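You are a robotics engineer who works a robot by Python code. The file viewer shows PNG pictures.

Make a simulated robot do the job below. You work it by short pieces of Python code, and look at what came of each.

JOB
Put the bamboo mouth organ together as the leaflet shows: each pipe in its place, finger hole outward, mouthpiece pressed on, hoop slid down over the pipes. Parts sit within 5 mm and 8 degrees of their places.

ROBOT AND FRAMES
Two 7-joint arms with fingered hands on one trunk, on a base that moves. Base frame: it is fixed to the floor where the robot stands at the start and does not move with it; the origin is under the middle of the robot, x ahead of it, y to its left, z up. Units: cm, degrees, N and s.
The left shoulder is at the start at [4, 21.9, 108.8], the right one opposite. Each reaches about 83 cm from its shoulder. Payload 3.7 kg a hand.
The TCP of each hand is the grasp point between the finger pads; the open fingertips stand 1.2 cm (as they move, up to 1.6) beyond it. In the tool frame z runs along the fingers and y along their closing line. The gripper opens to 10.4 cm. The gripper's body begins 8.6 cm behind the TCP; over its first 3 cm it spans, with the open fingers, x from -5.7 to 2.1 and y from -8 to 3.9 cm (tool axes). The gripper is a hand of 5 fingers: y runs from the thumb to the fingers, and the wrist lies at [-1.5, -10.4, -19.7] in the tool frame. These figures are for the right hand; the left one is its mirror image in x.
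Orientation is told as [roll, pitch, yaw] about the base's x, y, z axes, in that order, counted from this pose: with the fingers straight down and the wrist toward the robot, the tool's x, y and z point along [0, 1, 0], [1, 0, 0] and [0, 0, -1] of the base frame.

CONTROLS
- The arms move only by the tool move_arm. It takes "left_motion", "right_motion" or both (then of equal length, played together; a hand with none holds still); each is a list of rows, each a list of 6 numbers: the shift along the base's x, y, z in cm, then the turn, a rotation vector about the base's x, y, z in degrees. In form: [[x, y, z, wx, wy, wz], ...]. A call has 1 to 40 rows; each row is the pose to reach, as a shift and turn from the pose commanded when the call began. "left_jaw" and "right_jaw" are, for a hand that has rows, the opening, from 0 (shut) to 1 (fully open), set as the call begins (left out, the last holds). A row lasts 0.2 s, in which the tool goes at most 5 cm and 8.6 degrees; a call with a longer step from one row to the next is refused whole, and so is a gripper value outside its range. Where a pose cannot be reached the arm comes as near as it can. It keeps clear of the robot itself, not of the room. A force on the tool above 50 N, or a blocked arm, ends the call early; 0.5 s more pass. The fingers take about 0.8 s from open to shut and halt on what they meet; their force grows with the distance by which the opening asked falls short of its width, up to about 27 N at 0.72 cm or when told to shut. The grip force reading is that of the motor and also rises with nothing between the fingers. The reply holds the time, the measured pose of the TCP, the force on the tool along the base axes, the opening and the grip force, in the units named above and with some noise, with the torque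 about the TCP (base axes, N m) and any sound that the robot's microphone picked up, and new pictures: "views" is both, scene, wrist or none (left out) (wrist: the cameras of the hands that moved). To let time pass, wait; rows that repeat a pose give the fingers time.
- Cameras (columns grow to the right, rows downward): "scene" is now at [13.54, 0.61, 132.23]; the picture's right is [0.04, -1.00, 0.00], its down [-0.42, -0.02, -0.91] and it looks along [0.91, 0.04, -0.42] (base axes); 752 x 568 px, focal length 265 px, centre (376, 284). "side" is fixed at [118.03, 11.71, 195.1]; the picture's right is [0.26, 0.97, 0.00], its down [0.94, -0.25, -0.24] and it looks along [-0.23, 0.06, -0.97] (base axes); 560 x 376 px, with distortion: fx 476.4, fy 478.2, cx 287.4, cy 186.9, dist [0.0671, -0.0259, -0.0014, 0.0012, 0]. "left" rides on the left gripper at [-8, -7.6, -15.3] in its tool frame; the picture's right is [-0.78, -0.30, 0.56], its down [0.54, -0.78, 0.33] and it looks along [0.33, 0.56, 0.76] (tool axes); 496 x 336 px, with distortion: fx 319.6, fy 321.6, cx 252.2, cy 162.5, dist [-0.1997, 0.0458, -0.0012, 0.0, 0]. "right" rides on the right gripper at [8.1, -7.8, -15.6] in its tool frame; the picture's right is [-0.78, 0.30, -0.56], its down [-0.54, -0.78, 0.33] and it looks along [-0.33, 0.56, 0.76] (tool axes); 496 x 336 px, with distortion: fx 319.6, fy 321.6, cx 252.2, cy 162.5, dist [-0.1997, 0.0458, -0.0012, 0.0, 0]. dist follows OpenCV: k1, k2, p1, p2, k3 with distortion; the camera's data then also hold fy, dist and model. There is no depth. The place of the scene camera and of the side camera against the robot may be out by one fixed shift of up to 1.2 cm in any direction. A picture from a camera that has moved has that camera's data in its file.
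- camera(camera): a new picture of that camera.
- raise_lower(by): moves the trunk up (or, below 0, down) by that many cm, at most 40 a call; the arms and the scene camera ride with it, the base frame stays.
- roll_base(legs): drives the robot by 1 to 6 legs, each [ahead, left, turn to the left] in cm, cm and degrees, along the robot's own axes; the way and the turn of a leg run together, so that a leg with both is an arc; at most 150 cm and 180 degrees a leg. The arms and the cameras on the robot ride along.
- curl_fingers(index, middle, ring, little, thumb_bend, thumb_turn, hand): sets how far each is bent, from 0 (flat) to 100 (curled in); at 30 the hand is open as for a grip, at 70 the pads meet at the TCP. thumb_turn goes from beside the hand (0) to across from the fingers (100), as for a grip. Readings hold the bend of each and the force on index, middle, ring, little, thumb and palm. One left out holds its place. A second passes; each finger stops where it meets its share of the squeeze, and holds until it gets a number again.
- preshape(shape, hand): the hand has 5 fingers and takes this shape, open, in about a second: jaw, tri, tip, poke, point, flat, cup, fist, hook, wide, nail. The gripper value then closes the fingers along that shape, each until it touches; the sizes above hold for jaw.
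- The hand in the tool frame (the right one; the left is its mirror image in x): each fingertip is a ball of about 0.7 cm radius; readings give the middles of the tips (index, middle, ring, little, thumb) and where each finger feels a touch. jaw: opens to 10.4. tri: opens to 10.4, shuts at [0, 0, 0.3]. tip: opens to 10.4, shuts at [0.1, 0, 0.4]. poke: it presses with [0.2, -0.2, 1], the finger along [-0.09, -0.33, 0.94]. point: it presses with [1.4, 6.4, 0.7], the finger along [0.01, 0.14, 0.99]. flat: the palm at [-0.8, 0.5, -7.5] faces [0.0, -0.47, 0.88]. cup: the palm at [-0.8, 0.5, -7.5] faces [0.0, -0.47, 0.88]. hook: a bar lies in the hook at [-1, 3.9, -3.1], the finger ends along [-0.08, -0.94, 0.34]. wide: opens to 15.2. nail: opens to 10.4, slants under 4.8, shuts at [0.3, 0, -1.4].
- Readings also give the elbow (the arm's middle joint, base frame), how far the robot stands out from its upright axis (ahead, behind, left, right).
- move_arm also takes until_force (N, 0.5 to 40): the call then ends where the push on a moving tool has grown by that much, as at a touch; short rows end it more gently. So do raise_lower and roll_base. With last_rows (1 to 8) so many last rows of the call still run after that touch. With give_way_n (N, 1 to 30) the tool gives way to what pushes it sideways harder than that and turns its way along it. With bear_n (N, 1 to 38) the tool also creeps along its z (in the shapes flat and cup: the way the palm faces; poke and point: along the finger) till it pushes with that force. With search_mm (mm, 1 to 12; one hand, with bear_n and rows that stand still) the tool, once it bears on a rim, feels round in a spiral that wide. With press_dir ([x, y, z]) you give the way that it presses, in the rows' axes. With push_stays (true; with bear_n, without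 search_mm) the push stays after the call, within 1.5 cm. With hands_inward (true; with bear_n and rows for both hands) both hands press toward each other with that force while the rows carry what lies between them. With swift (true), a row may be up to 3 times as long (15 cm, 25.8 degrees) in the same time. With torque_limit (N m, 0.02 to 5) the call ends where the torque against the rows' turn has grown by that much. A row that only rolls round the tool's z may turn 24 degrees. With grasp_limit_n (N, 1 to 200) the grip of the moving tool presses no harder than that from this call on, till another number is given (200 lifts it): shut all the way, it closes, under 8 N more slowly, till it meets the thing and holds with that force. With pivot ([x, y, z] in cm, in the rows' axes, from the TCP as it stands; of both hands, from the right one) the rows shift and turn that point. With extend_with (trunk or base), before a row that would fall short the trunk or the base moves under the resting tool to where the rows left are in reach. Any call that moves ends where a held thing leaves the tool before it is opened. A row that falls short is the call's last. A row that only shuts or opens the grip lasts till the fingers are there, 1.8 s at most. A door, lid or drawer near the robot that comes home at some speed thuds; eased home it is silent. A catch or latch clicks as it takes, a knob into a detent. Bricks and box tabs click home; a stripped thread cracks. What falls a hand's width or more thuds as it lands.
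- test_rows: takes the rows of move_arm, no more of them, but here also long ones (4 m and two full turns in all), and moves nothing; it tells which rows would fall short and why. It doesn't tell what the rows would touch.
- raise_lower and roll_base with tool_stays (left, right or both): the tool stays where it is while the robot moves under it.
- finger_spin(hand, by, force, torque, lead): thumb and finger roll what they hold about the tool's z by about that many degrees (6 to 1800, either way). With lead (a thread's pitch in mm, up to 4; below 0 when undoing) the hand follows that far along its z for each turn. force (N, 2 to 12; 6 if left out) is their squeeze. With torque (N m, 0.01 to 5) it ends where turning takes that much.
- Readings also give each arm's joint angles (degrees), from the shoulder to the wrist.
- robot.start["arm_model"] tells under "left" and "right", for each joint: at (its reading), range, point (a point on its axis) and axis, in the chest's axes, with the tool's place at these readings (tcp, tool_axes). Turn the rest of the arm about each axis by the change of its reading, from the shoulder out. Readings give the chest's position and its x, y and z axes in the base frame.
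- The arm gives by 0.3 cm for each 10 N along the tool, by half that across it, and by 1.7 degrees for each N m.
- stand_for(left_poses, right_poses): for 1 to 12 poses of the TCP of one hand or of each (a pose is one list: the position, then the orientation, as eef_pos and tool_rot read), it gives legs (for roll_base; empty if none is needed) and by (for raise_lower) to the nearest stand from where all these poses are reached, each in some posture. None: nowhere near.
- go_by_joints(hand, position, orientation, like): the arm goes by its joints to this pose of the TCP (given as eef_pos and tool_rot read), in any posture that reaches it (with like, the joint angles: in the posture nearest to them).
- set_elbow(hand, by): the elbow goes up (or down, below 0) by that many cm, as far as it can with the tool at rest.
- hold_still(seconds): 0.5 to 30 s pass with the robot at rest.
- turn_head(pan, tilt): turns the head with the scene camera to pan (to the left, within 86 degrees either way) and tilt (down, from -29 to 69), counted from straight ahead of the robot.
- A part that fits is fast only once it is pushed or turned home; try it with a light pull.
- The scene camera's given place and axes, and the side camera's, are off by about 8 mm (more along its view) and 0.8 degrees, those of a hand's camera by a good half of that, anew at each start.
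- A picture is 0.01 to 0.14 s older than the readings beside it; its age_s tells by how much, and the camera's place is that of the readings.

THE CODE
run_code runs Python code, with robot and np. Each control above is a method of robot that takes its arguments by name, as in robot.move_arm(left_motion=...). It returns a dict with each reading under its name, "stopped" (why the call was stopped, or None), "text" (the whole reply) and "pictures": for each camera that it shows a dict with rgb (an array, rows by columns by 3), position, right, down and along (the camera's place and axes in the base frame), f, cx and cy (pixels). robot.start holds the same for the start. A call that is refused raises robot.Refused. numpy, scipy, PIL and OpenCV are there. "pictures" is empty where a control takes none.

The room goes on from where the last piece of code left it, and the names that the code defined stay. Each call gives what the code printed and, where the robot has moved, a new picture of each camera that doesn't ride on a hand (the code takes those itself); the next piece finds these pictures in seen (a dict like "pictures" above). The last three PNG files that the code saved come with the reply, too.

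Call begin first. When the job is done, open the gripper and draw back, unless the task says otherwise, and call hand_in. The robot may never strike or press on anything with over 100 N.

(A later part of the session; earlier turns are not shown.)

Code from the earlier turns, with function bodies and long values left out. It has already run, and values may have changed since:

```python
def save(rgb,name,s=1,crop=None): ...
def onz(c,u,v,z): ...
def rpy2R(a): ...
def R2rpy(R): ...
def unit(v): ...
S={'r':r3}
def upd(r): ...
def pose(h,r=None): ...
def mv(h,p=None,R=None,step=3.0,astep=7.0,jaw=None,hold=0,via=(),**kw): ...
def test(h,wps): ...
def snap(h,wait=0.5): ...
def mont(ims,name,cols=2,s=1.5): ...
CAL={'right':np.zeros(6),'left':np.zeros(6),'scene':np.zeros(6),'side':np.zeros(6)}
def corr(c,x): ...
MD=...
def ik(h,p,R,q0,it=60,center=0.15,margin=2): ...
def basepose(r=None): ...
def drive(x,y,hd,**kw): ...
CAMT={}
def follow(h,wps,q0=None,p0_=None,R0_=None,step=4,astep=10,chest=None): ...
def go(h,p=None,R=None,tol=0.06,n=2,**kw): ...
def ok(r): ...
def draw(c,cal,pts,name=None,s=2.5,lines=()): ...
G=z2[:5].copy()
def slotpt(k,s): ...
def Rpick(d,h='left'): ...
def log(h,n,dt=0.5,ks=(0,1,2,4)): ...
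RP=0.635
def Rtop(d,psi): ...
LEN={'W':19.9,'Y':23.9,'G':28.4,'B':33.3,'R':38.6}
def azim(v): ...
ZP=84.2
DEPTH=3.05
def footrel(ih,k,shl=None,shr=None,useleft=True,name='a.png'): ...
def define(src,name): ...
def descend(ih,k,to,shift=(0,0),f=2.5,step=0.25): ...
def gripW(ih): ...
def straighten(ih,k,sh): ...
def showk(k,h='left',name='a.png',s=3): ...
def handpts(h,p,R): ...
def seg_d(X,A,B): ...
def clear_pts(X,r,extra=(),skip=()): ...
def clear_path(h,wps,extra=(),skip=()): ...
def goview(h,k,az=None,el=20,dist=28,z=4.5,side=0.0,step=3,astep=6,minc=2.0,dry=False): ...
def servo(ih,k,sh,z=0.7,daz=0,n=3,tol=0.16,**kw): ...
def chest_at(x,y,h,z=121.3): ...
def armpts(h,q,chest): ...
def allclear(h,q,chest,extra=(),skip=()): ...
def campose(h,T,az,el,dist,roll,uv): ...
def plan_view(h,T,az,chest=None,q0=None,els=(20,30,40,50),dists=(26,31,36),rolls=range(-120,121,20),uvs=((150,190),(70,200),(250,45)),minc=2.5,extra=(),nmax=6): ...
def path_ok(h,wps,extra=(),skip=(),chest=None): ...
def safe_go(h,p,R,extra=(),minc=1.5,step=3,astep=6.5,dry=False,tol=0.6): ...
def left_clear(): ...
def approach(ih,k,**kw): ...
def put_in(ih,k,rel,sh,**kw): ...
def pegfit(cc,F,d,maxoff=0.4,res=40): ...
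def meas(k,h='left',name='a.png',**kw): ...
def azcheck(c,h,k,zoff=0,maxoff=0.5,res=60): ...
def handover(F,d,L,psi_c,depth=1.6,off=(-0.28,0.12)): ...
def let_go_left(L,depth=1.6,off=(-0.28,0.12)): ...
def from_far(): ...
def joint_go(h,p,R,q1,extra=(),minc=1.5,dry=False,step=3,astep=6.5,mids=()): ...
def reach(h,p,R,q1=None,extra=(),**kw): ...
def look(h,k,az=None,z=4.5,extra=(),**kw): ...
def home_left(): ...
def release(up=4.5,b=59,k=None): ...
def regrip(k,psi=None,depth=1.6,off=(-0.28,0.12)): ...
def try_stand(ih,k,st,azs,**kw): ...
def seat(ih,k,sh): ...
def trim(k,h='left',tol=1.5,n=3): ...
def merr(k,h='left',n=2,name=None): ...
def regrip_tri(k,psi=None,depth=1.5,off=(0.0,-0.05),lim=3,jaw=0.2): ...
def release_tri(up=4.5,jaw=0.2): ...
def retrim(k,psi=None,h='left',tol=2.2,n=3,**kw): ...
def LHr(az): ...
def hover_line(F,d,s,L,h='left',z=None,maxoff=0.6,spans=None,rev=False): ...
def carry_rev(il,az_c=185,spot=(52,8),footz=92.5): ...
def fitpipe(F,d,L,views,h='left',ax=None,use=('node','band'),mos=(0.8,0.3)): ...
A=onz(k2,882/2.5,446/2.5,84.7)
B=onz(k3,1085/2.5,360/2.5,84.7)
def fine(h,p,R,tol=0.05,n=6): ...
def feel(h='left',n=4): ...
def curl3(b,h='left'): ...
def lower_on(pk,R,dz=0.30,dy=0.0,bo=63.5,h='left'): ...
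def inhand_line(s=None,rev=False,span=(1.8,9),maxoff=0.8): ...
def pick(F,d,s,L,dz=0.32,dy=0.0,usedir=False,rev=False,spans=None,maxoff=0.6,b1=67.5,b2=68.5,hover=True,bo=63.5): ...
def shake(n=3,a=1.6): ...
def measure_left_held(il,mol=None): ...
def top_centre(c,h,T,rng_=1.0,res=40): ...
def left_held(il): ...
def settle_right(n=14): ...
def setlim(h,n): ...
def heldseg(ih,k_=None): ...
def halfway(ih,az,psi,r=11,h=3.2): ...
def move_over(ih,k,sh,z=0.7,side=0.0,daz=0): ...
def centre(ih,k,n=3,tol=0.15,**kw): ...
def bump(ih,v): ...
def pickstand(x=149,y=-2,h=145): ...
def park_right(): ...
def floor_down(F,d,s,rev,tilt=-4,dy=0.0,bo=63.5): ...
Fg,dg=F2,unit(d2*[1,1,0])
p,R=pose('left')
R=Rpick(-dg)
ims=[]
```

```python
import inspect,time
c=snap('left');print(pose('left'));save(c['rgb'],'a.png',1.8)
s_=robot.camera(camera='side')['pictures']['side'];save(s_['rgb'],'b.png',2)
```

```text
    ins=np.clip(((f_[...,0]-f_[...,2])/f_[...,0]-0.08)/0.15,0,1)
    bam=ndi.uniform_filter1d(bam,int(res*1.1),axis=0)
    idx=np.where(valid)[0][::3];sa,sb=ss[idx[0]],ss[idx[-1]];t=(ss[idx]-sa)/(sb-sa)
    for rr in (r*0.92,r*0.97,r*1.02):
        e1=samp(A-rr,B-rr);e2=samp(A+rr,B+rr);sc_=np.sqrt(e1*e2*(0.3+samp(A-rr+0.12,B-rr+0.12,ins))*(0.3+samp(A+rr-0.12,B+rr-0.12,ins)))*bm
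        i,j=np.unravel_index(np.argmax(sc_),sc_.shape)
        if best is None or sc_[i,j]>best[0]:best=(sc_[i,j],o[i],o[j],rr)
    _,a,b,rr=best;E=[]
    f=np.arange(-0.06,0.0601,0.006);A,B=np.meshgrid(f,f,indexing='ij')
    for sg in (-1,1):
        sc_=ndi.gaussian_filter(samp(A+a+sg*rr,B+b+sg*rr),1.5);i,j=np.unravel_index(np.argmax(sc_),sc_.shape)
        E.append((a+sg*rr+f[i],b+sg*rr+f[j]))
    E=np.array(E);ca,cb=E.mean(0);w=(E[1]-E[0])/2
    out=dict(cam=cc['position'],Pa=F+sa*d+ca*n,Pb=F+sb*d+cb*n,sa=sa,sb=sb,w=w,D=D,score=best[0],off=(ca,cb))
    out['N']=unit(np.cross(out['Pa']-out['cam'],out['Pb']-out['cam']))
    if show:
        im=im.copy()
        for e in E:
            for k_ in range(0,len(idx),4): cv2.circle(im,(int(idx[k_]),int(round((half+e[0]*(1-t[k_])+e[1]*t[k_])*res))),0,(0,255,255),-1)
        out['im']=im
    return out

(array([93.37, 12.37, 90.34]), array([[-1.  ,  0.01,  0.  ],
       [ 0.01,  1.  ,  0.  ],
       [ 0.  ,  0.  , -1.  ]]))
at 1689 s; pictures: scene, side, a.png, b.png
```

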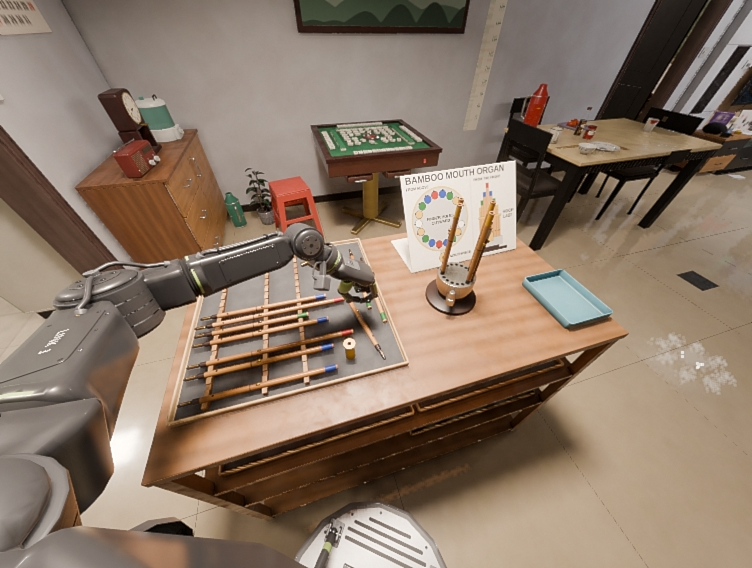

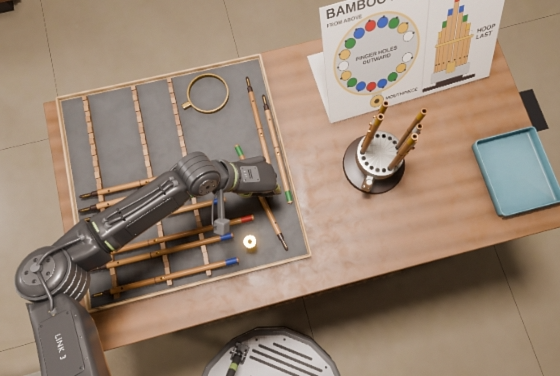

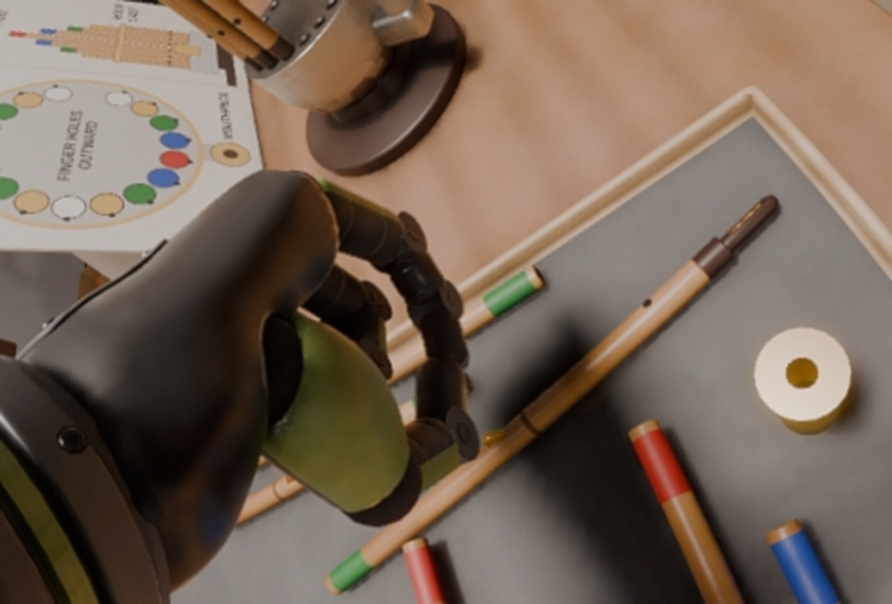

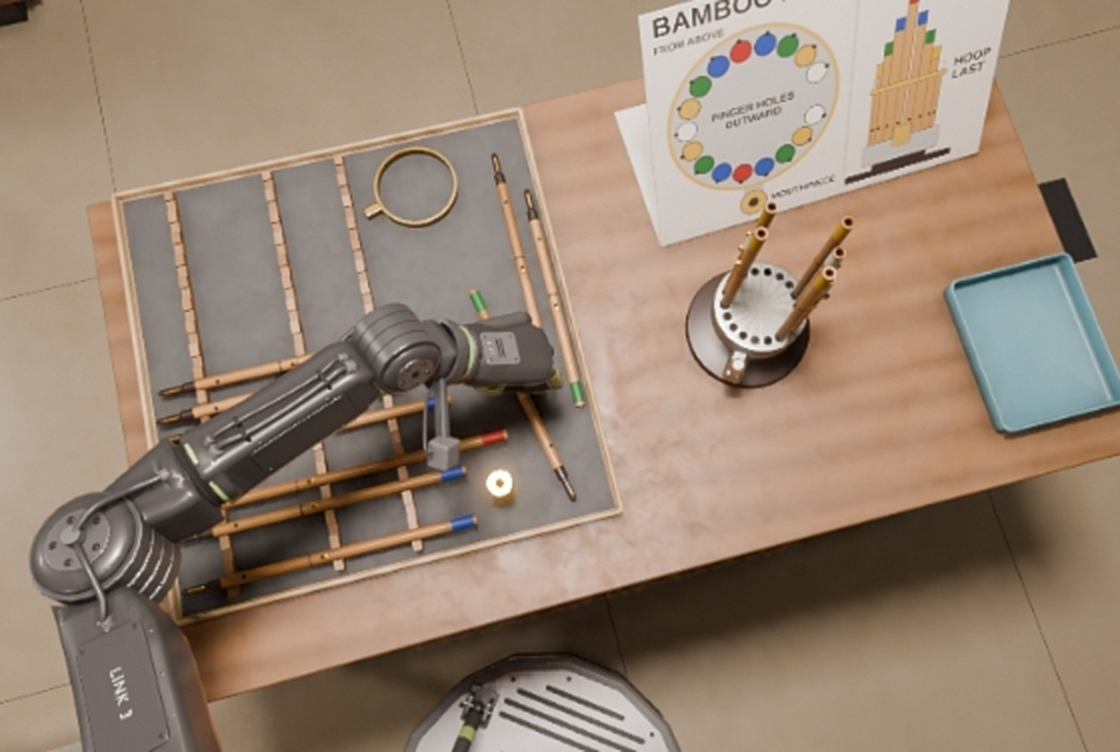

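```python
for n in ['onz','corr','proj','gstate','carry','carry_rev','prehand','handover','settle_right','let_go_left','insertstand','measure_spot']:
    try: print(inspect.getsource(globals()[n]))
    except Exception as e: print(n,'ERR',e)
cc=corr(c,CAL['left'])
A=onz(cc,np.array([776,201])/1.8,83.3);B=onz(cc,np.array([331,586])/1.8,83.3)
print(A,B,np.linalg.norm(A-B))
```

```text
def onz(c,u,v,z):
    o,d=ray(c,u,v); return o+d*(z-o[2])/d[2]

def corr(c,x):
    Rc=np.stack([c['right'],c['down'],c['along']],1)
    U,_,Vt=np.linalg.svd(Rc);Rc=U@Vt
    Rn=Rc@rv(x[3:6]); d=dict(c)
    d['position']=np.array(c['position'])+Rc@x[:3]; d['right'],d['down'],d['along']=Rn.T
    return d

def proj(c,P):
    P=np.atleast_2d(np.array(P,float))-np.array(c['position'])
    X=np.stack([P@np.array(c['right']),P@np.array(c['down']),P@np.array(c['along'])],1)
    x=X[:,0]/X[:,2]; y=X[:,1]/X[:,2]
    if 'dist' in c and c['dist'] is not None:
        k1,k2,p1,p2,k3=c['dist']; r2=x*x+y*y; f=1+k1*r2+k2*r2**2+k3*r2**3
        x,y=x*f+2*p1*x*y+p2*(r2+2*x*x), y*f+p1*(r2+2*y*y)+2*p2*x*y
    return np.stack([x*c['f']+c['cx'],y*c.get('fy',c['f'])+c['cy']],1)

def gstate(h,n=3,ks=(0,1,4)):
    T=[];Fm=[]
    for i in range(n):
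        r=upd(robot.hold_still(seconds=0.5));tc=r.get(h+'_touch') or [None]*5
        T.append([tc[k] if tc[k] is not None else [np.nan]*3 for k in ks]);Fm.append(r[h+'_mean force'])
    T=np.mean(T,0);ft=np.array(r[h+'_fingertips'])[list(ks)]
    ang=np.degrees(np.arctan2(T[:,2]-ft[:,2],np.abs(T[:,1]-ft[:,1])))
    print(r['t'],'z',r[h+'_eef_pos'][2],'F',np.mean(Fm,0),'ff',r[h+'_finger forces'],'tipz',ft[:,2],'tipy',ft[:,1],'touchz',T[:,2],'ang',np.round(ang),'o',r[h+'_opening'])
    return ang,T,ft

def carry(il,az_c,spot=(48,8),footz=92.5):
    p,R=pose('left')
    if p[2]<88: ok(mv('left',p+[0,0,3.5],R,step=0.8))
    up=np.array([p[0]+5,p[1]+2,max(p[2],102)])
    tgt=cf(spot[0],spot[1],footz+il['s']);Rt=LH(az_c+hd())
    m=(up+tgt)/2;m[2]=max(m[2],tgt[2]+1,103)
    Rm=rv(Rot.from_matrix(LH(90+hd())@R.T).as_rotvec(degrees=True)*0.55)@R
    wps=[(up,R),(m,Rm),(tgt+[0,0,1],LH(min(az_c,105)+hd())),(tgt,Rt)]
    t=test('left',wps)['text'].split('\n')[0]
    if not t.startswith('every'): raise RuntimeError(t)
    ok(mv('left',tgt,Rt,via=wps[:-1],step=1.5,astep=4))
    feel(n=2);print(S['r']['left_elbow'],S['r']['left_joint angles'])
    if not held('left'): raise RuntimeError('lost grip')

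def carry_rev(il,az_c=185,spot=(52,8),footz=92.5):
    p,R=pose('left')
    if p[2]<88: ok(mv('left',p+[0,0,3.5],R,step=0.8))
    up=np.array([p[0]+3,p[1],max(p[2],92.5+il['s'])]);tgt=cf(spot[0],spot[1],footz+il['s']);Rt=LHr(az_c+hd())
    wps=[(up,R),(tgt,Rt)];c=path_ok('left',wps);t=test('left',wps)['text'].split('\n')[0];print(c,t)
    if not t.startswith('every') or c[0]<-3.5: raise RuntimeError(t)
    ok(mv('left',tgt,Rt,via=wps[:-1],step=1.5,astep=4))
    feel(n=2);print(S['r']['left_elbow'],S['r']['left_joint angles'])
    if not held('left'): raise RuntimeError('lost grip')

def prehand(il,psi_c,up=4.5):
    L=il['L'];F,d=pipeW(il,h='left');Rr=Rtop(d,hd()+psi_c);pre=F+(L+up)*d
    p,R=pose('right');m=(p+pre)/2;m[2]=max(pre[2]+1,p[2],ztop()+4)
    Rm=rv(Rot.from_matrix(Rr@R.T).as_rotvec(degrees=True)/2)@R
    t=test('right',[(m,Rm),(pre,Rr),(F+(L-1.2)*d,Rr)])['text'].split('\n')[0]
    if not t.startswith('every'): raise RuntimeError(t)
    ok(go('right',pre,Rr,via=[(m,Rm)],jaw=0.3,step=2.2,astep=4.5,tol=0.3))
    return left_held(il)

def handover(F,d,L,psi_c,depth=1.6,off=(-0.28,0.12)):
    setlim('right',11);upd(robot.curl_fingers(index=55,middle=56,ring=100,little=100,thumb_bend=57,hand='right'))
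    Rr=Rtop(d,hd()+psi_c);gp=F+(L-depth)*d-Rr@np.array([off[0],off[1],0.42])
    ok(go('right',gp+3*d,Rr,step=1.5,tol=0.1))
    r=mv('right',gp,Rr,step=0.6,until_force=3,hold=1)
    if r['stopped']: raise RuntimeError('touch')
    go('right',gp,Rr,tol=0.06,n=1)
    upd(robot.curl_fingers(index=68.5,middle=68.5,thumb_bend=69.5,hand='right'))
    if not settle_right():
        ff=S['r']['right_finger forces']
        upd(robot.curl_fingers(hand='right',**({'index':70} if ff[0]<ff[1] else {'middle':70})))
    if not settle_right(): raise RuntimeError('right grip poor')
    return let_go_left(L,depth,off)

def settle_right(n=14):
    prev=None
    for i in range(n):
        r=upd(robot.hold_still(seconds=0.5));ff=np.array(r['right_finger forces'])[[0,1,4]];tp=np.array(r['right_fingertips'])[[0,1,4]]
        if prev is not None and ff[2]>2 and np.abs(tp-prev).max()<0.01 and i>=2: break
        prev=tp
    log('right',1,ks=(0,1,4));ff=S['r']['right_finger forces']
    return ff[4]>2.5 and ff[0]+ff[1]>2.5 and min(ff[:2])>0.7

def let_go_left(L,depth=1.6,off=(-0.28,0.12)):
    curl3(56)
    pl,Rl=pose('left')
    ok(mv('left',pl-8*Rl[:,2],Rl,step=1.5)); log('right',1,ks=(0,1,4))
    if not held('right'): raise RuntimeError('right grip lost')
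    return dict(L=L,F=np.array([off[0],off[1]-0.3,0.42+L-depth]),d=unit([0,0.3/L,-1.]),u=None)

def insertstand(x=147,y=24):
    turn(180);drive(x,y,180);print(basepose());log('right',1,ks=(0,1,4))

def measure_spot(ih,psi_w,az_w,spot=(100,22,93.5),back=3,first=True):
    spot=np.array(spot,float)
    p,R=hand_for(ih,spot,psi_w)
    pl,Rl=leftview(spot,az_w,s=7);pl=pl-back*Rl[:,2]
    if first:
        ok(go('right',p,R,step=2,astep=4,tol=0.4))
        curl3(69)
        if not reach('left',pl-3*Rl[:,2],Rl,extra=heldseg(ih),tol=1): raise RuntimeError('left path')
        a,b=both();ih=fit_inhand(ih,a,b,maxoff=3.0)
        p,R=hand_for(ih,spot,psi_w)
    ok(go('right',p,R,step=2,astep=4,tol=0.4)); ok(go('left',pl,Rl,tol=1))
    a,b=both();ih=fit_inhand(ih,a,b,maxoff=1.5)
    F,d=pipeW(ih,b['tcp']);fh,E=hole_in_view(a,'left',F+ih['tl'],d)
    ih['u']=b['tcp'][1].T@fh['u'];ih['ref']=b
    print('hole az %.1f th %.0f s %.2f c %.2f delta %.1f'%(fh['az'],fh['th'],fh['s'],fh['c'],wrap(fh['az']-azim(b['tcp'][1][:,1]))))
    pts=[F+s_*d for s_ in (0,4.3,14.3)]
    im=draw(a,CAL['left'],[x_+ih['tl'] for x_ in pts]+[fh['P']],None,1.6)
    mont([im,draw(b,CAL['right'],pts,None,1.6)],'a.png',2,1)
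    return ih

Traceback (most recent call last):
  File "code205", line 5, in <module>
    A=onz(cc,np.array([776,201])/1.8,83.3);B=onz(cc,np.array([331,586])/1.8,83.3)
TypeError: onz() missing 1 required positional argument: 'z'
at 1689 s; pictures: none, as the robot has not moved
```

```python
A=onz(cc,776/1.8,201/1.8,83.3);B=onz(cc,331/1.8,586/1.8,83.3)
print(A,B,np.linalg.norm(A-B))
Fg,dg=A,unit(B-A)
Fg,dg,E,c=hover_line(Fg,dg,5,28.4,spans=[(4.6,14.5),(19,27)],maxoff=0.8)
print(Fg,dg)
draw(c,CAL['left'],[Fg+s*dg for s in (0,4.3,6.9,14.3,16,25.35,28.4)],'a.png',2)
r=upd(robot.move_arm(left_motion=[[0,0,0,0,0,0]]*4,left_jaw=0.2));print(r['text'])
```

```text
[106.54  14.93  83.3 ] [78.37  9.56 83.3 ] 28.67525898106476
hover: lateral [-0.13 -0.02] w [0.61 0.61] axial 0.0 {'node': 0.0, 'band': 0.08} dir [-0.98 -0.19  0.  ]
[106.51  15.09  83.3 ] [-0.98 -0.19  0.  ]
t: 1690.7
left_eef_pos: [93.37, 12.37, 90.34]
left_tool_rot: [0.0, -0.1, 89.5]
left_contact_force: [-0.3, -0.3, 0.4]
left_mean force: [0.03, 0.18, 0.13]
left_torque: [0.02, 0.02, 0.0]
left_opening: 2.11
left_grasp_force: 0.1
left_shape: nail
left_bend: [72.0, 93.0, 95.0, 96.0, 50.0, 100.0]
left_finger forces: [0.1, 0.0, 0.0, 0.0, 0.0, 0.1]
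left_fingertips: [[-0.3, 1.75, -1.44], [0.98, -0.41, -4.66], [2.5, -0.74, -5.55], [3.64, -0.91, -6.21], [-0.12, -1.81, -1.53]]
left_joint angles: [62.0, 50.6, -70.5, 86.0, 89.4, -52.2, -28.1]
left_elbow: [104.16, -24.8, 112.66]
right_eef_pos: [148.59, 48.62, 119.74]
right_tool_rot: [-0.1, 0.0, 154.3]
right_contact_force: [-0.5, 0.6, -0.2]
right_mean force: [-0.15, 0.06, 0.03]
right_torque: [0.02, -0.02, 0.03]
right_opening: 1.84
right_grasp_force: 0.1
right_shape: tri
right_bend: [62.0, 62.0, 95.0, 96.0, 63.0, 100.0]
right_finger forces: [0.0, 0.0, 0.0, 0.1, 0.1, 0.0]
right_fingertips: [[0.79, 1.75, 0.39], [-0.86, 1.75, 0.45], [-2.49, -0.64, -5.45], [-3.74, -0.91, -6.23], [0.02, -1.75, 0.27]]
right_joint angles: [86.6, 105.6, -47.8, 124.6, 105.5, -84.6, 14.0]
right_elbow: [183.07, 39.65, 124.09]
left joints allow a turn about the tool's z of: [100.0, -200.0]
trunk travel left (down, up): [-46.0, 1.2]
robot x, y, heading: [149.75, -1.84, 144.1]
stands out: [60.2, 29.9, 52.5, 59.8]
chest position: [149.55, -1.43, 122.18]
chest axes: [[-0.8118, 0.584, -0.0013], [-0.584, -0.8118, 0.0006], [-0.0007, 0.0013, 1.0]]
head pan, tilt: [20.0, 44.9]
stops so far: 1
at 1691 s; pictures: scene, side, a.png
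```

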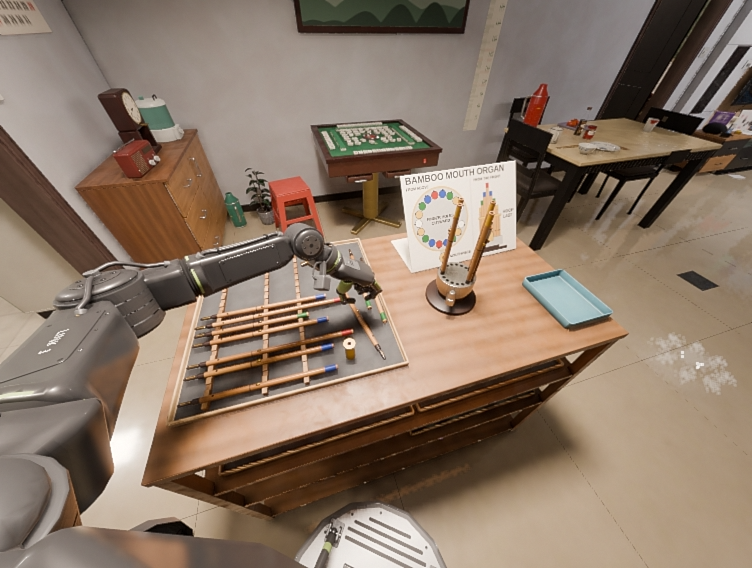

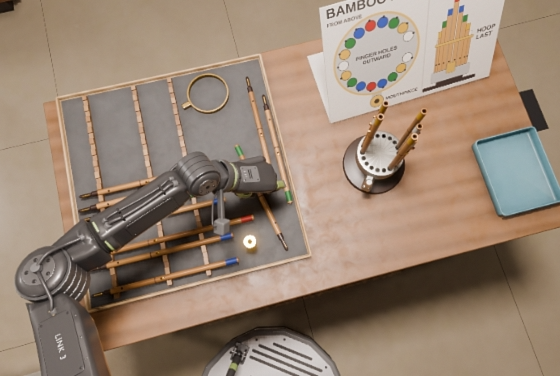

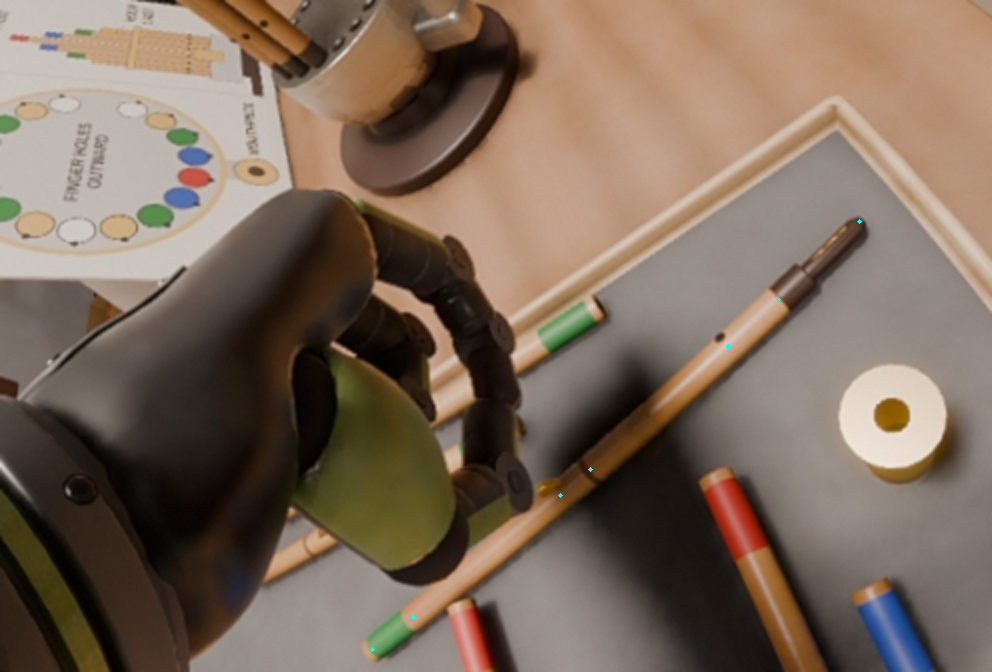

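```python
Rn=Rpick(-dg);pk=Fg+13.3*dg
print(pk,azim(Rn[:,1]))
for k in (3,5,6):
  for psi in (0,180):
    Rt=Rtop([0,0,1],psi);Rm=Rtop([0,0,1],(101+psi)/2)
    pt=slotpt(k,13.3)+[0,0,-1.4]
    wps=[(pk+[0,0,-1.4],Rn),(pk+[0,0,5],Rn),((pk+pt)/2+[0,0,6],Rm),(pt+[0,0,5],Rt),(pt,Rt)]
    print(k,psi,test('left',wps)['text'][:400])
```

```text
[93.46 12.53 83.3 ] 101.09793536081047
3 0 left hand would fall short: row 3, 4, 5 (row 3: the arm is stretched; short by 1.7 cm and 4.0 degrees; no clear posture reaches the last pose from here; it does with the base 21.2 cm ahead and 21.2 to the left; with extend_with the robot looks for a place from which the rows are in reach)
left fingertips at the last pose, as now bent (base frame): [[69.5, -16.2, 84.2], [67.3, -15.1, 87.5], [67.0, 
3 180 every row is in reach
left fingertips at the last pose, as now bent (base frame): [[65.9, -15.6, 84.2], [68.1, -16.8, 87.5], [68.4, -18.4, 88.4], [68.6, -19.5, 89.0], [69.5, -15.7, 84.3]]
5 0 left hand would fall short: row 4, 5 (row 4: the arm is stretched; short by 16.1 cm and 46.0 degrees; no clear posture reaches the last pose from here; it does with the base 14.1 cm ahead and 14.1 to the left; with extend_with the robot looks for a place from which the rows are in reach)
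left fingertips at the last pose, as now bent (base frame): [[75.3, -16.3, 84.2], [73.1, -15.2, 87.5], [72.8, -
5 180 every row is in reach
left fingertips at the last pose, as now bent (base frame): [[71.7, -15.7, 84.2], [73.9, -16.9, 87.5], [74.2, -18.5, 88.4], [74.4, -19.6, 89.0], [75.3, -15.8, 84.3]]
6 0 left hand would fall short: row 4, 5 (row 4: the arm is stretched; short by 13.3 cm and 41.0 degrees; no clear posture reaches the last pose from here; it does with the base 20.0 cm ahead and 0.0 to the left; with extend_with the robot looks for a place from which the rows are in reach)
left fingertips at the last pose, as now bent (base frame): [[78.2, -16.4, 84.2], [76.0, -15.2, 87.5], [75.7, -1
6 180 every row is in reach
left fingertips at the last pose, as now bent (base frame): [[74.6, -15.8, 84.2], [76.8, -17.0, 87.5], [77.1, -18.6, 88.4], [77.3, -19.7, 89.0], [78.2, -15.9, 84.3]]
at 1691 s; pictures: scene, side
```

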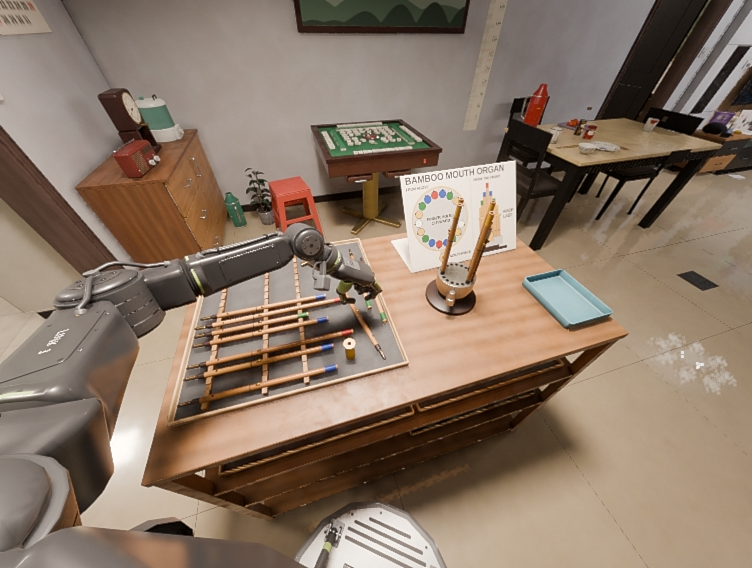

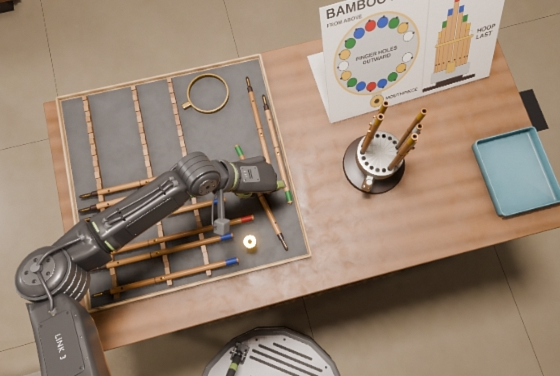

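```python
q0=np.array(S['r']['left_joint angles'],float);p0,R0=pose('left')
for (bx,by,bh,bz) in [(149.7,-2,144,121),(149.7,-2,130,121),(149.7,-2,120,121),(149.7,-2,110,121),(149.7,-10,110,121),(149.7,-10,100,121),(149.7,-2,120,114),(149.7,-2,110,114),(149.7,-12,120,116)]:
    ch=chest_at(bx,by,bh,bz);o,A=ch
    q,e,mg=ik('left',A.T@(p0-o),A.T@R0,q0)
    for k in (6,12):
        Rt=Rtop([0,0,1],0);Rm=Rtop([0,0,1],50);pt=slotpt(k,13.3)+[0,0,-1.4]
        q1,w1=follow('left',[(pk+[0,0,-1.4],Rn)],q0=q,chest=ch)
        wps=[(pk+[0,0,5],Rn),((pk+pt)/2+[0,0,6],Rm),(pt+[0,0,5],Rt),(pt,Rt)]
        q2,w2=follow('left',wps,q0=q1,chest=ch)
        print((bx,by,bh,bz),k,round(e,2),np.round(w1,1),np.round(w2,1),np.round(q1),np.round(q2))
print(MD['left']['rng'])
```

```text
(149.7, -2, 144, 121) 6 0.0 [ 0.  58.9] [10.7  2. ] [ 51.  46. -66.  83.  73. -45. -14.] [  73.   35.  -51.    6.   58. -109. -170.]
(149.7, -2, 144, 121) 12 0.0 [ 0.  58.9] [0.  8.5] [ 51.  46. -66.  83.  73. -45. -14.] [  58.   61.  -75.   64.  105. -101. -143.]
(149.7, -2, 130, 121) 6 0.0 [ 0.  46.3] [9.3 2. ] [ 42.  68. -65.  95.  74. -34.  -4.] [  68.   50.  -55.    4.   69. -111. -170.]
(149.7, -2, 130, 121) 12 0.0 [ 0.  46.3] [ 0.  19.5] [ 42.  68. -65.  95.  74. -34.  -4.] [  28.   82.  -56.   75.  113.  -91. -145.]
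(149.7, -2, 120, 121) 6 0.0 [ 0.  39.7] [5.1 2. ] [ 36.  84. -70. 102.  74. -22.   4.] [  38.   68.  -37.   21.   83. -105. -170.]
(149.7, -2, 120, 121) 12 0.0 [ 0.  39.7] [ 0.  18.8] [ 36.  84. -70. 102.  74. -22.   4.] [  49.   96.  -94.   79.  127.  -79. -153.]
(149.7, -2, 110, 121) 6 0.0 [ 0.  35.2] [5.9 2. ] [ 42.  97. -88. 106.  65.  -8.  20.] [  -5.   76.   -8.   24.   98. -102. -170.]
(149.7, -2, 110, 121) 12 0.0 [ 0.  35.2] [ 0.  17.8] [ 42.  97. -88. 106.  65.  -8.  20.] [  84.  112. -126.   81.  121.  -83. -154.]
(149.7, -10, 110, 121) 6 0.0 [ 0. 41.] [3.4 2. ] [ 36.  86. -71. 100.  65. -20.  20.] [  32.   70.  -34.   18.   90. -105. -170.]
(149.7, -10, 110, 121) 12 0.0 [ 0. 41.] [ 0.  23.7] [ 36.  86. -71. 100.  65. -20.  20.] [  63.  101. -109.   83.  130.  -75. -148.]
(149.7, -10, 100, 121) 6 0.0 [ 0.  36.9] [5.6 2. ] [ 51.  99. -97. 104.  48.  -9.  42.] [  70.   86. -145.   33.  162.  -87. -170.]
(149.7, -10, 100, 121) 12 0.0 [ 0.  36.9] [ 0.  19.7] [ 51.  99. -97. 104.  48.  -9.  42.] [  92.  121. -127.   84.  117.  -84. -147.]
(149.7, -2, 120, 114) 6 0.0 [ 0. 35.] [7.2 2. ] [ 46.  90. -70. 109.  81. -30.   2.] [  53.   72.  -51.   23.   87. -113. -170.]
(149.7, -2, 120, 114) 12 0.0 [ 0. 35.] [ 0.  17.1] [ 46.  90. -70. 109.  81. -30.   2.] [  60.  104.  -91.   86.  123.  -90. -147.]
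(149.7, -2, 110, 114) 6 0.0 [ 0.  30.4] [3.9 2. ] [ 51. 105. -86. 113.  85. -19.   1.] [ 112.   92. -145.   35.  121. -102. -170.]
(149.7, -2, 110, 114) 12 0.0 [ 0.  30.4] [ 0.  14.7] [ 51. 105. -86. 113.  85. -19.   1.] [  76.  118. -108.   87.  119.  -92. -150.]
(149.7, -12, 120, 116) 6 0.0 [ 0.  46.4] [3.1 2. ] [ 49.  71. -66.  97.  70. -40.   9.] [  67.   58.  -66.    9.   90. -110. -170.]
(149.7, -12, 120, 116) 12 0.0 [ 0.  46.4] [ 0.  21.6] [ 49.  71. -66.  97.  70. -40.   9.] [  38.   91.  -65.   85.  123.  -88. -135.]
[[ -66.  170.]
 [ -23.  147.]
 [-147.  147.]
 [   2.  144.]
 [-164.  164.]
 [-115.  115.]
 [-172.  172.]]
at 1691 s; pictures: none, as the robot has not moved
```

```python
ok(mv('left',pose('left')[0]+[0,0,1],None))
r=drive(149.75,-1.84,132,tool_stays='left');print(basepose(),pose('left')[0],S['r']['left_joint angles'])
define('''def nail_down(F,d,s,sg=1,jaw=0.2,z=None,tipc=(-0.21,-0.03,-1.48)):
    R=Rpick(sg*d);pk=F+s*d;pt=pk-R@np.array(tipc)
    ok(go('left',pt+[0,0,2.2],R,tol=0.08,jaw=jaw))
    return R,pt
''','nail_down')
Rn,pt=nail_down(Fg,dg,13.3,-1)
F2,d2,E,c=hover_line(Fg,dg,5,28.4,spans=[(4.6,11.5)],maxoff=0.6);print(F2+13.3*d2,pk)
p,R=c['tcp'];ft=np.array(S['r']['left_fingertips'])
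draw(c,CAL['left'],[Fg+s*dg for s in (0,4.3,6.9,13.3,14.3,16,25.35,28.4)]+[p+R@ft[0],p+R@ft[4]],'a.png',2)
```

```text
[149.87  -1.74 131.8 ] [93.46 12.91 91.41] [56.8, 70.8, -69.1, 97.8, 91.6, -45.7, -23.0]
hover: lateral [0.08 0.13] w [0.61 0.61] axial -0.22 {'node': -0.23, 'band': -0.47} dir [-0.98 -0.2   0.  ]
[93.7  12.42 83.3 ] [93.46 12.53 83.3 ]
at 1698 s; pictures: scene, side, a.png
```

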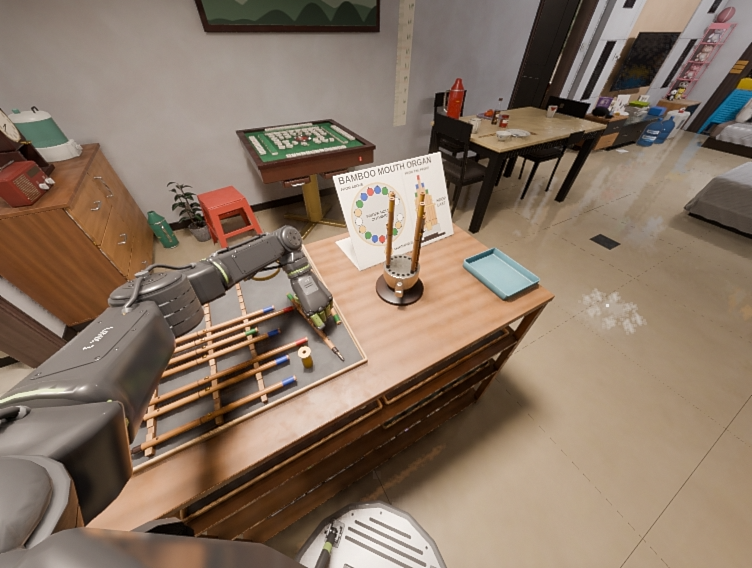

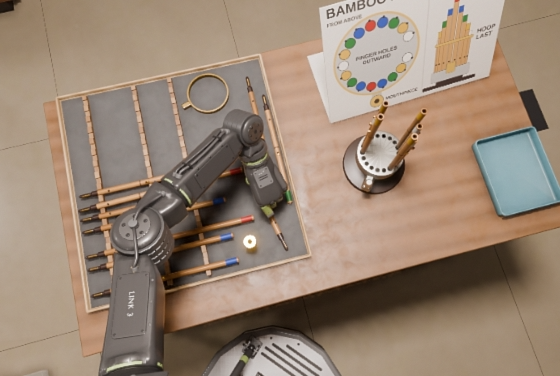

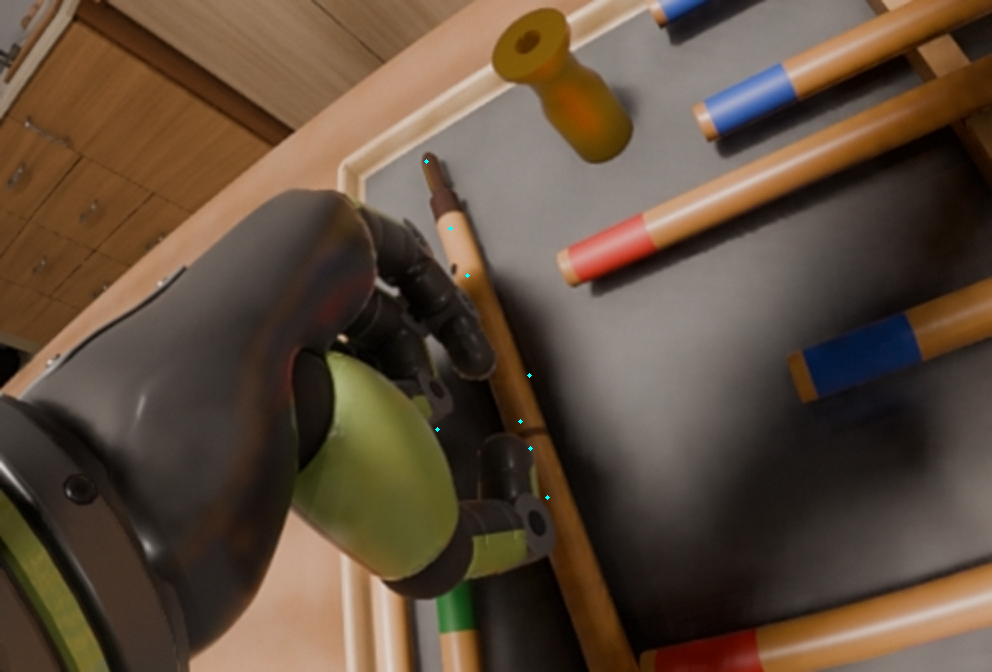

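```python
print(R0)
r=robot.hold_still(seconds=0.5);print(r['text'][:700])
import types
used=set()
def names(co):
    s=set(co.co_names)
    for k in co.co_consts:
        if isinstance(k,types.CodeType): s|=names(k)
    return s
for n,f in list(globals().items()):
    if isinstance(f,types.FunctionType) and f.__globals__ is globals():
        for g in names(f.__code__):
            if g in globals() and not callable(globals()[g]) and not isinstance(globals()[g],types.ModuleType): used.add((g,n))
from collections import defaultdict
dd=defaultdict(list)
for g,n in used: dd[g].append(n)
for g in sorted(dd): print(g,sorted(dd[g])[:8])
```

```text
[[-1.    0.01  0.  ]
 [ 0.01  1.    0.  ]
 [ 0.    0.   -1.  ]]
t: 1698.8
left_eef_pos: [93.27, 12.43, 84.1]
left_tool_rot: [-0.5, 0.2, 11.2]
left_contact_force: [0.1, 0.1, -0.4]
left_mean force: [-0.17, 0.2, -0.14]
left_torque: [-0.03, 0.04, 0.06]
left_opening: 2.11
left_grasp_force: 0.0
left_shape: nail
left_bend: [72.0, 93.0, 95.0, 96.0, 50.0, 100.0]
left_finger forces: [0.1, 0.0, 0.0, 0.0, 0.0, 0.0]
left_fingertips: [[-0.3, 1.75, -1.44], [0.98, -0.41, -4.66], [2.5, -0.74, -5.55], [3.64, -0.91, -6.21], [-0.12, -1.81, -1.53]]
left_joint angles: [61.8, 41.7, -70.5, 48.9, 107.0, -93.7, -117.9]
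left_elbow: [101.09, -9.72, 111.29]
right_eef_pos: [159.65, 47.66, 119.73]
right_tool_rot: [0.0, 0.0, 141.9]
right_contact_force: [-0.2, -0.2, 0.1]
right_mean forc
CAL ['azcheck', 'campose', 'check_pipe', 'fit_inhand', 'fitpipe', 'footrel', 'hole_in_view', 'hover_line']
CAMT ['campose', 'lookpose', 'viewpose']
DEPTH ['azcheck', 'check_pipe', 'clear_pts', 'regrip', 'regrip_tri', 'ztop']
G ['clear_pts', 'goview', 'halfway', 'holeAz', 'holeP', 'joint', 'park_right', 'pipe_path']
LEN ['clear_pts', 'regrip', 'regrip_tri', 'ztop']
MD ['fk', 'ik', 'ikall', 'plan_view']
PLACED ['clear_pts', 'regrip', 'regrip_tri', 'ring_sh', 'ring_shift', 'ztop']
R0 ['R2rpy', 'rpy2R']
RO ['joint']
RP ['axisfit', 'azcheck', 'fingerhole', 'fit5', 'fit_inhand', 'hole_in_view', 'landmarks', 'measure_left_held']
S ['basepose', 'brief', 'carry', 'carry_rev', 'chestT', 'drive', 'floor_down', 'follow']
SC_OBS ['fitscene']
T ['R2rpy', 'armpts', 'ba', 'bump', 'campose', 'carry', 'chestT', 'corr']
ZP ['hover_measure', 'rack_offset', 'slotpt']
k ['footz']
ks ['joint']
ringv ['joint']
rng ['ikall']
robot ['both', 'cam', 'curl3', 'drive', 'f', 'feel', 'gstate', 'handover']
x ['axisfit', 'ba', 'fit5', 'fit_inhand', 'fitring', 'fitscene', 'footrel', 'joint']
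at 1699 s; pictures: scene, side
```

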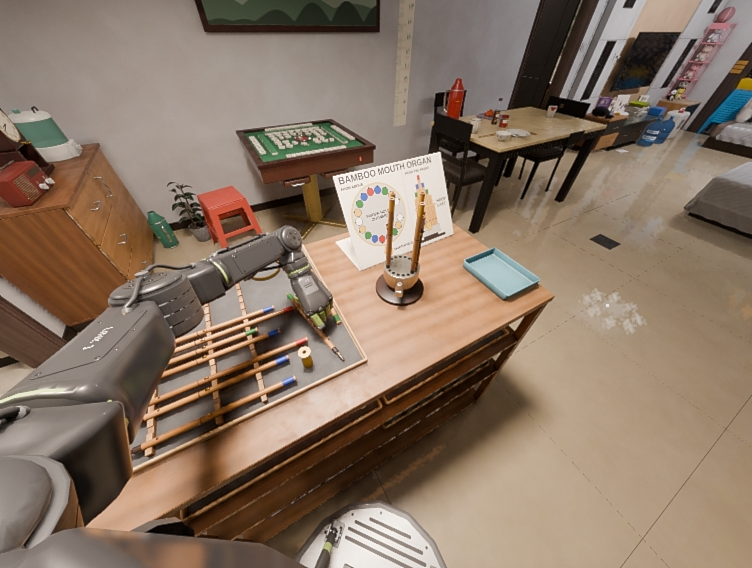

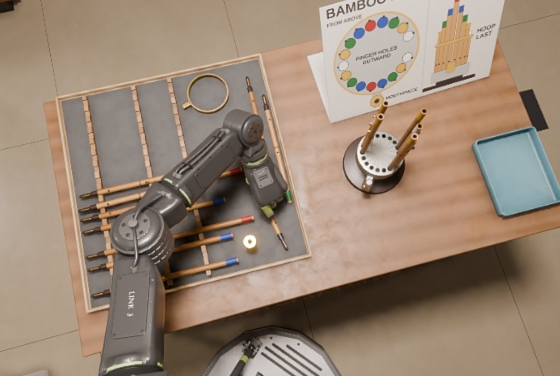

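```python
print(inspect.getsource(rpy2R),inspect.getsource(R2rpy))
_R00=np.array([[0,1,0],[1,0,0],[0,0,-1.]]).T
R0=_R00.copy()
define(inspect.getsource(rpy2R).replace('R0','_R00'),'rpy2R');define(inspect.getsource(R2rpy).replace('R0','_R00'),'R2rpy')
import copy
_KEEP=copy.deepcopy(dict(G=G,CAL=CAL,CAMT=CAMT,DEPTH=DEPTH,LEN=LEN,RP=RP,ZP=ZP))
upd(robot.hold_still(seconds=0.5));p,R=pose('left');print(p,R,azim(R[:,1]))
ok(mv('left',p+[0,0,3],R))
Rn=Rpick(-dg);ok(mv('left',p+[0,0,3],Rn));print(S['r']['left_tool_rot'],S['r']['left_joint angles'])
Rn,pt=nail_down(Fg,dg,13.3,-1)
F2,d2,E,c=hover_line(Fg,dg,5,28.4,spans=[(4.6,11.5)],maxoff=0.6);print(F2+13.3*d2,pk)
p,R=c['tcp'];ft=np.array(S['r']['left_fingertips'])
draw(c,CAL['left'],[Fg+s*dg for s in (0,4.3,6.9,13.3,14.3,16,25.35,28.4)]+[p+R@ft[0],p+R@ft[4]],'a.png',2)
```

```text
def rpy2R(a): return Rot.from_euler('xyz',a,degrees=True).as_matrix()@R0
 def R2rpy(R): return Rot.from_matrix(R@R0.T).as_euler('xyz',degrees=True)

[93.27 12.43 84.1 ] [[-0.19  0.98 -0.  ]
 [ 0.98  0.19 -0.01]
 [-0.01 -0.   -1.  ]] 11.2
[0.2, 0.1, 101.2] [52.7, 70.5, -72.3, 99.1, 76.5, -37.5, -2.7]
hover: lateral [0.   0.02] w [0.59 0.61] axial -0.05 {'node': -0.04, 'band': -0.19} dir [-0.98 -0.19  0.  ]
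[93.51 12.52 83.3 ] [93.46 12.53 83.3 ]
at 1706 s; pictures: scene, side, a.png
```

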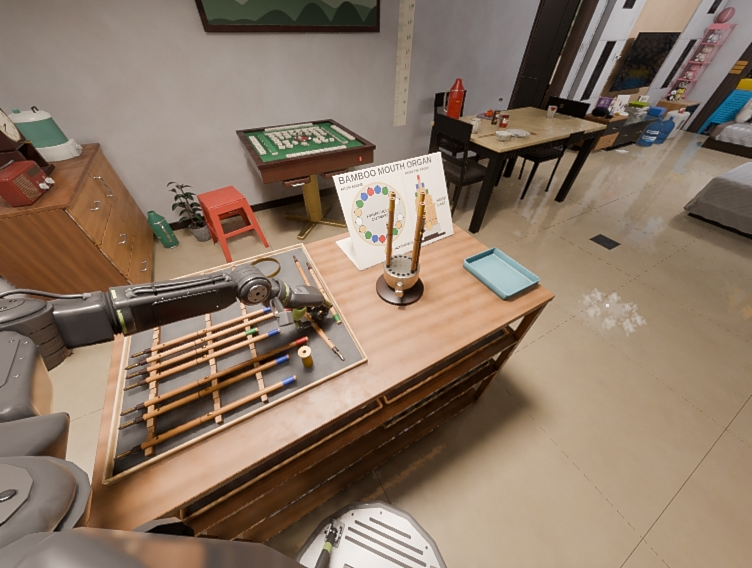

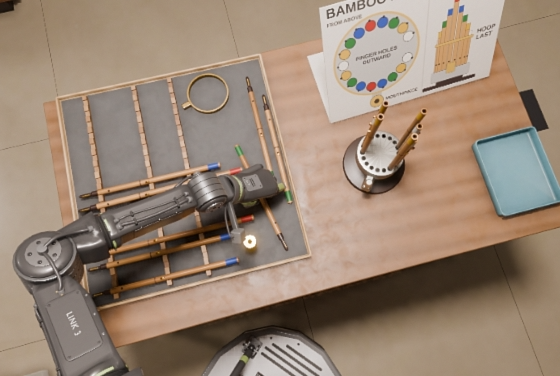

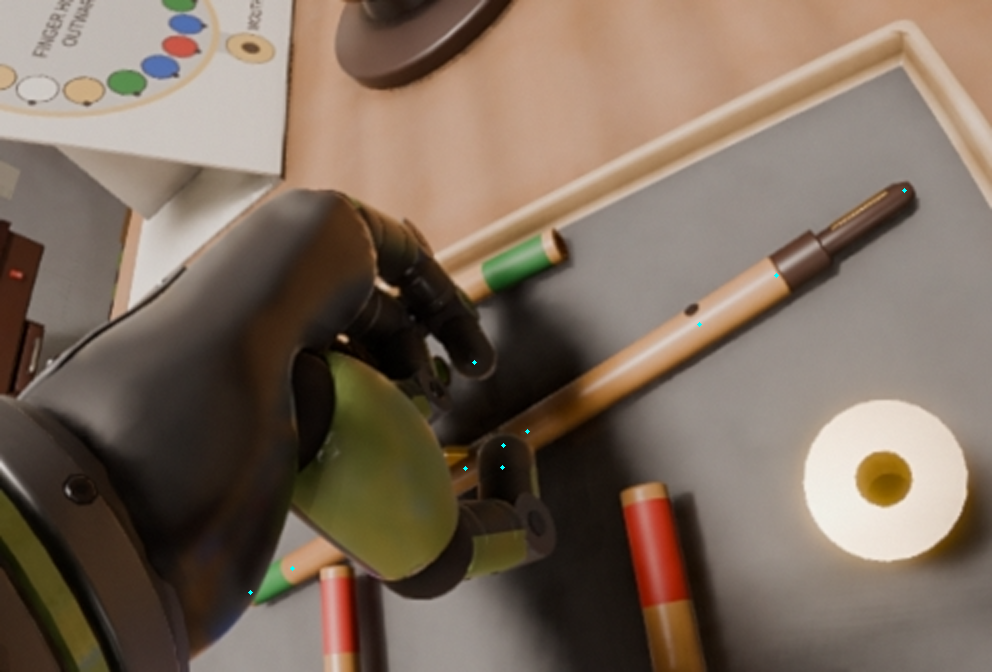

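```python
r=mv('left',pt+[0,0,-0.5],Rn,step=0.3,until_force=2.5);print(pose('left')[0]-pt);log('left',1,ks=(0,4))
r=upd(robot.move_arm(left_motion=[[0,0,0,0,0,0]]*6,left_jaw=0.0,grasp_limit_n=5,bear_n=2.5));print(r['stopped'],pose('left')[0]-pt);log('left',3,ks=(0,4))
c=snap('left');save(c['rgb'],'a.png',2)
```

```text
STOPPED stopped in row 10 (left hand): the force on the tool changed by as much as was asked; the commanded pose now lies on the row's line, as far along as the tool got
[0.04 0.31 0.1 ]
1708.8 ff [0.7, 0.0, 0.1, 0.1, 0.1, 0.0] b [72, 93, 95, 96, 50, 100] tips [[1.8, -1.45], [-1.91, -1.53]] touch [[-0.58, 1.4, -0.75], None] g 0.1 o 2.13
None [0.03 0.08 0.11]
1711.4 ff [7.2, 0.1, 0.0, 0.0, 4.4, 0.0] b [75, 100, 100, 100, 50, 100] tips [[1.01, -1.43], [-1.32, -1.54]] touch [[-0.41, 0.84, -1.26], [-0.36, -0.74, -1.56]] g 5.4 o 0.87
1711.9 ff [7.3, 0.1, 0.1, 0.1, 4.4, 0.0] b [75, 100, 100, 100, 50, 100] tips [[1.01, -1.43], [-1.32, -1.54]] touch [[-0.47, 0.82, -1.26], [-0.31, -0.67, -1.46]] g 5.0 o 0.87
1712.5 ff [7.3, 0.0, 0.1, 0.0, 4.4, 0.1] b [75, 100, 100, 100, 50, 100] tips [[1.01, -1.43], [-1.32, -1.54]] touch [[-0.47, 0.77, -1.24], [-0.29, -0.73, -1.49]] g 5.5 o 0.87
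at 1713 s; pictures: scene, side, a.png
```

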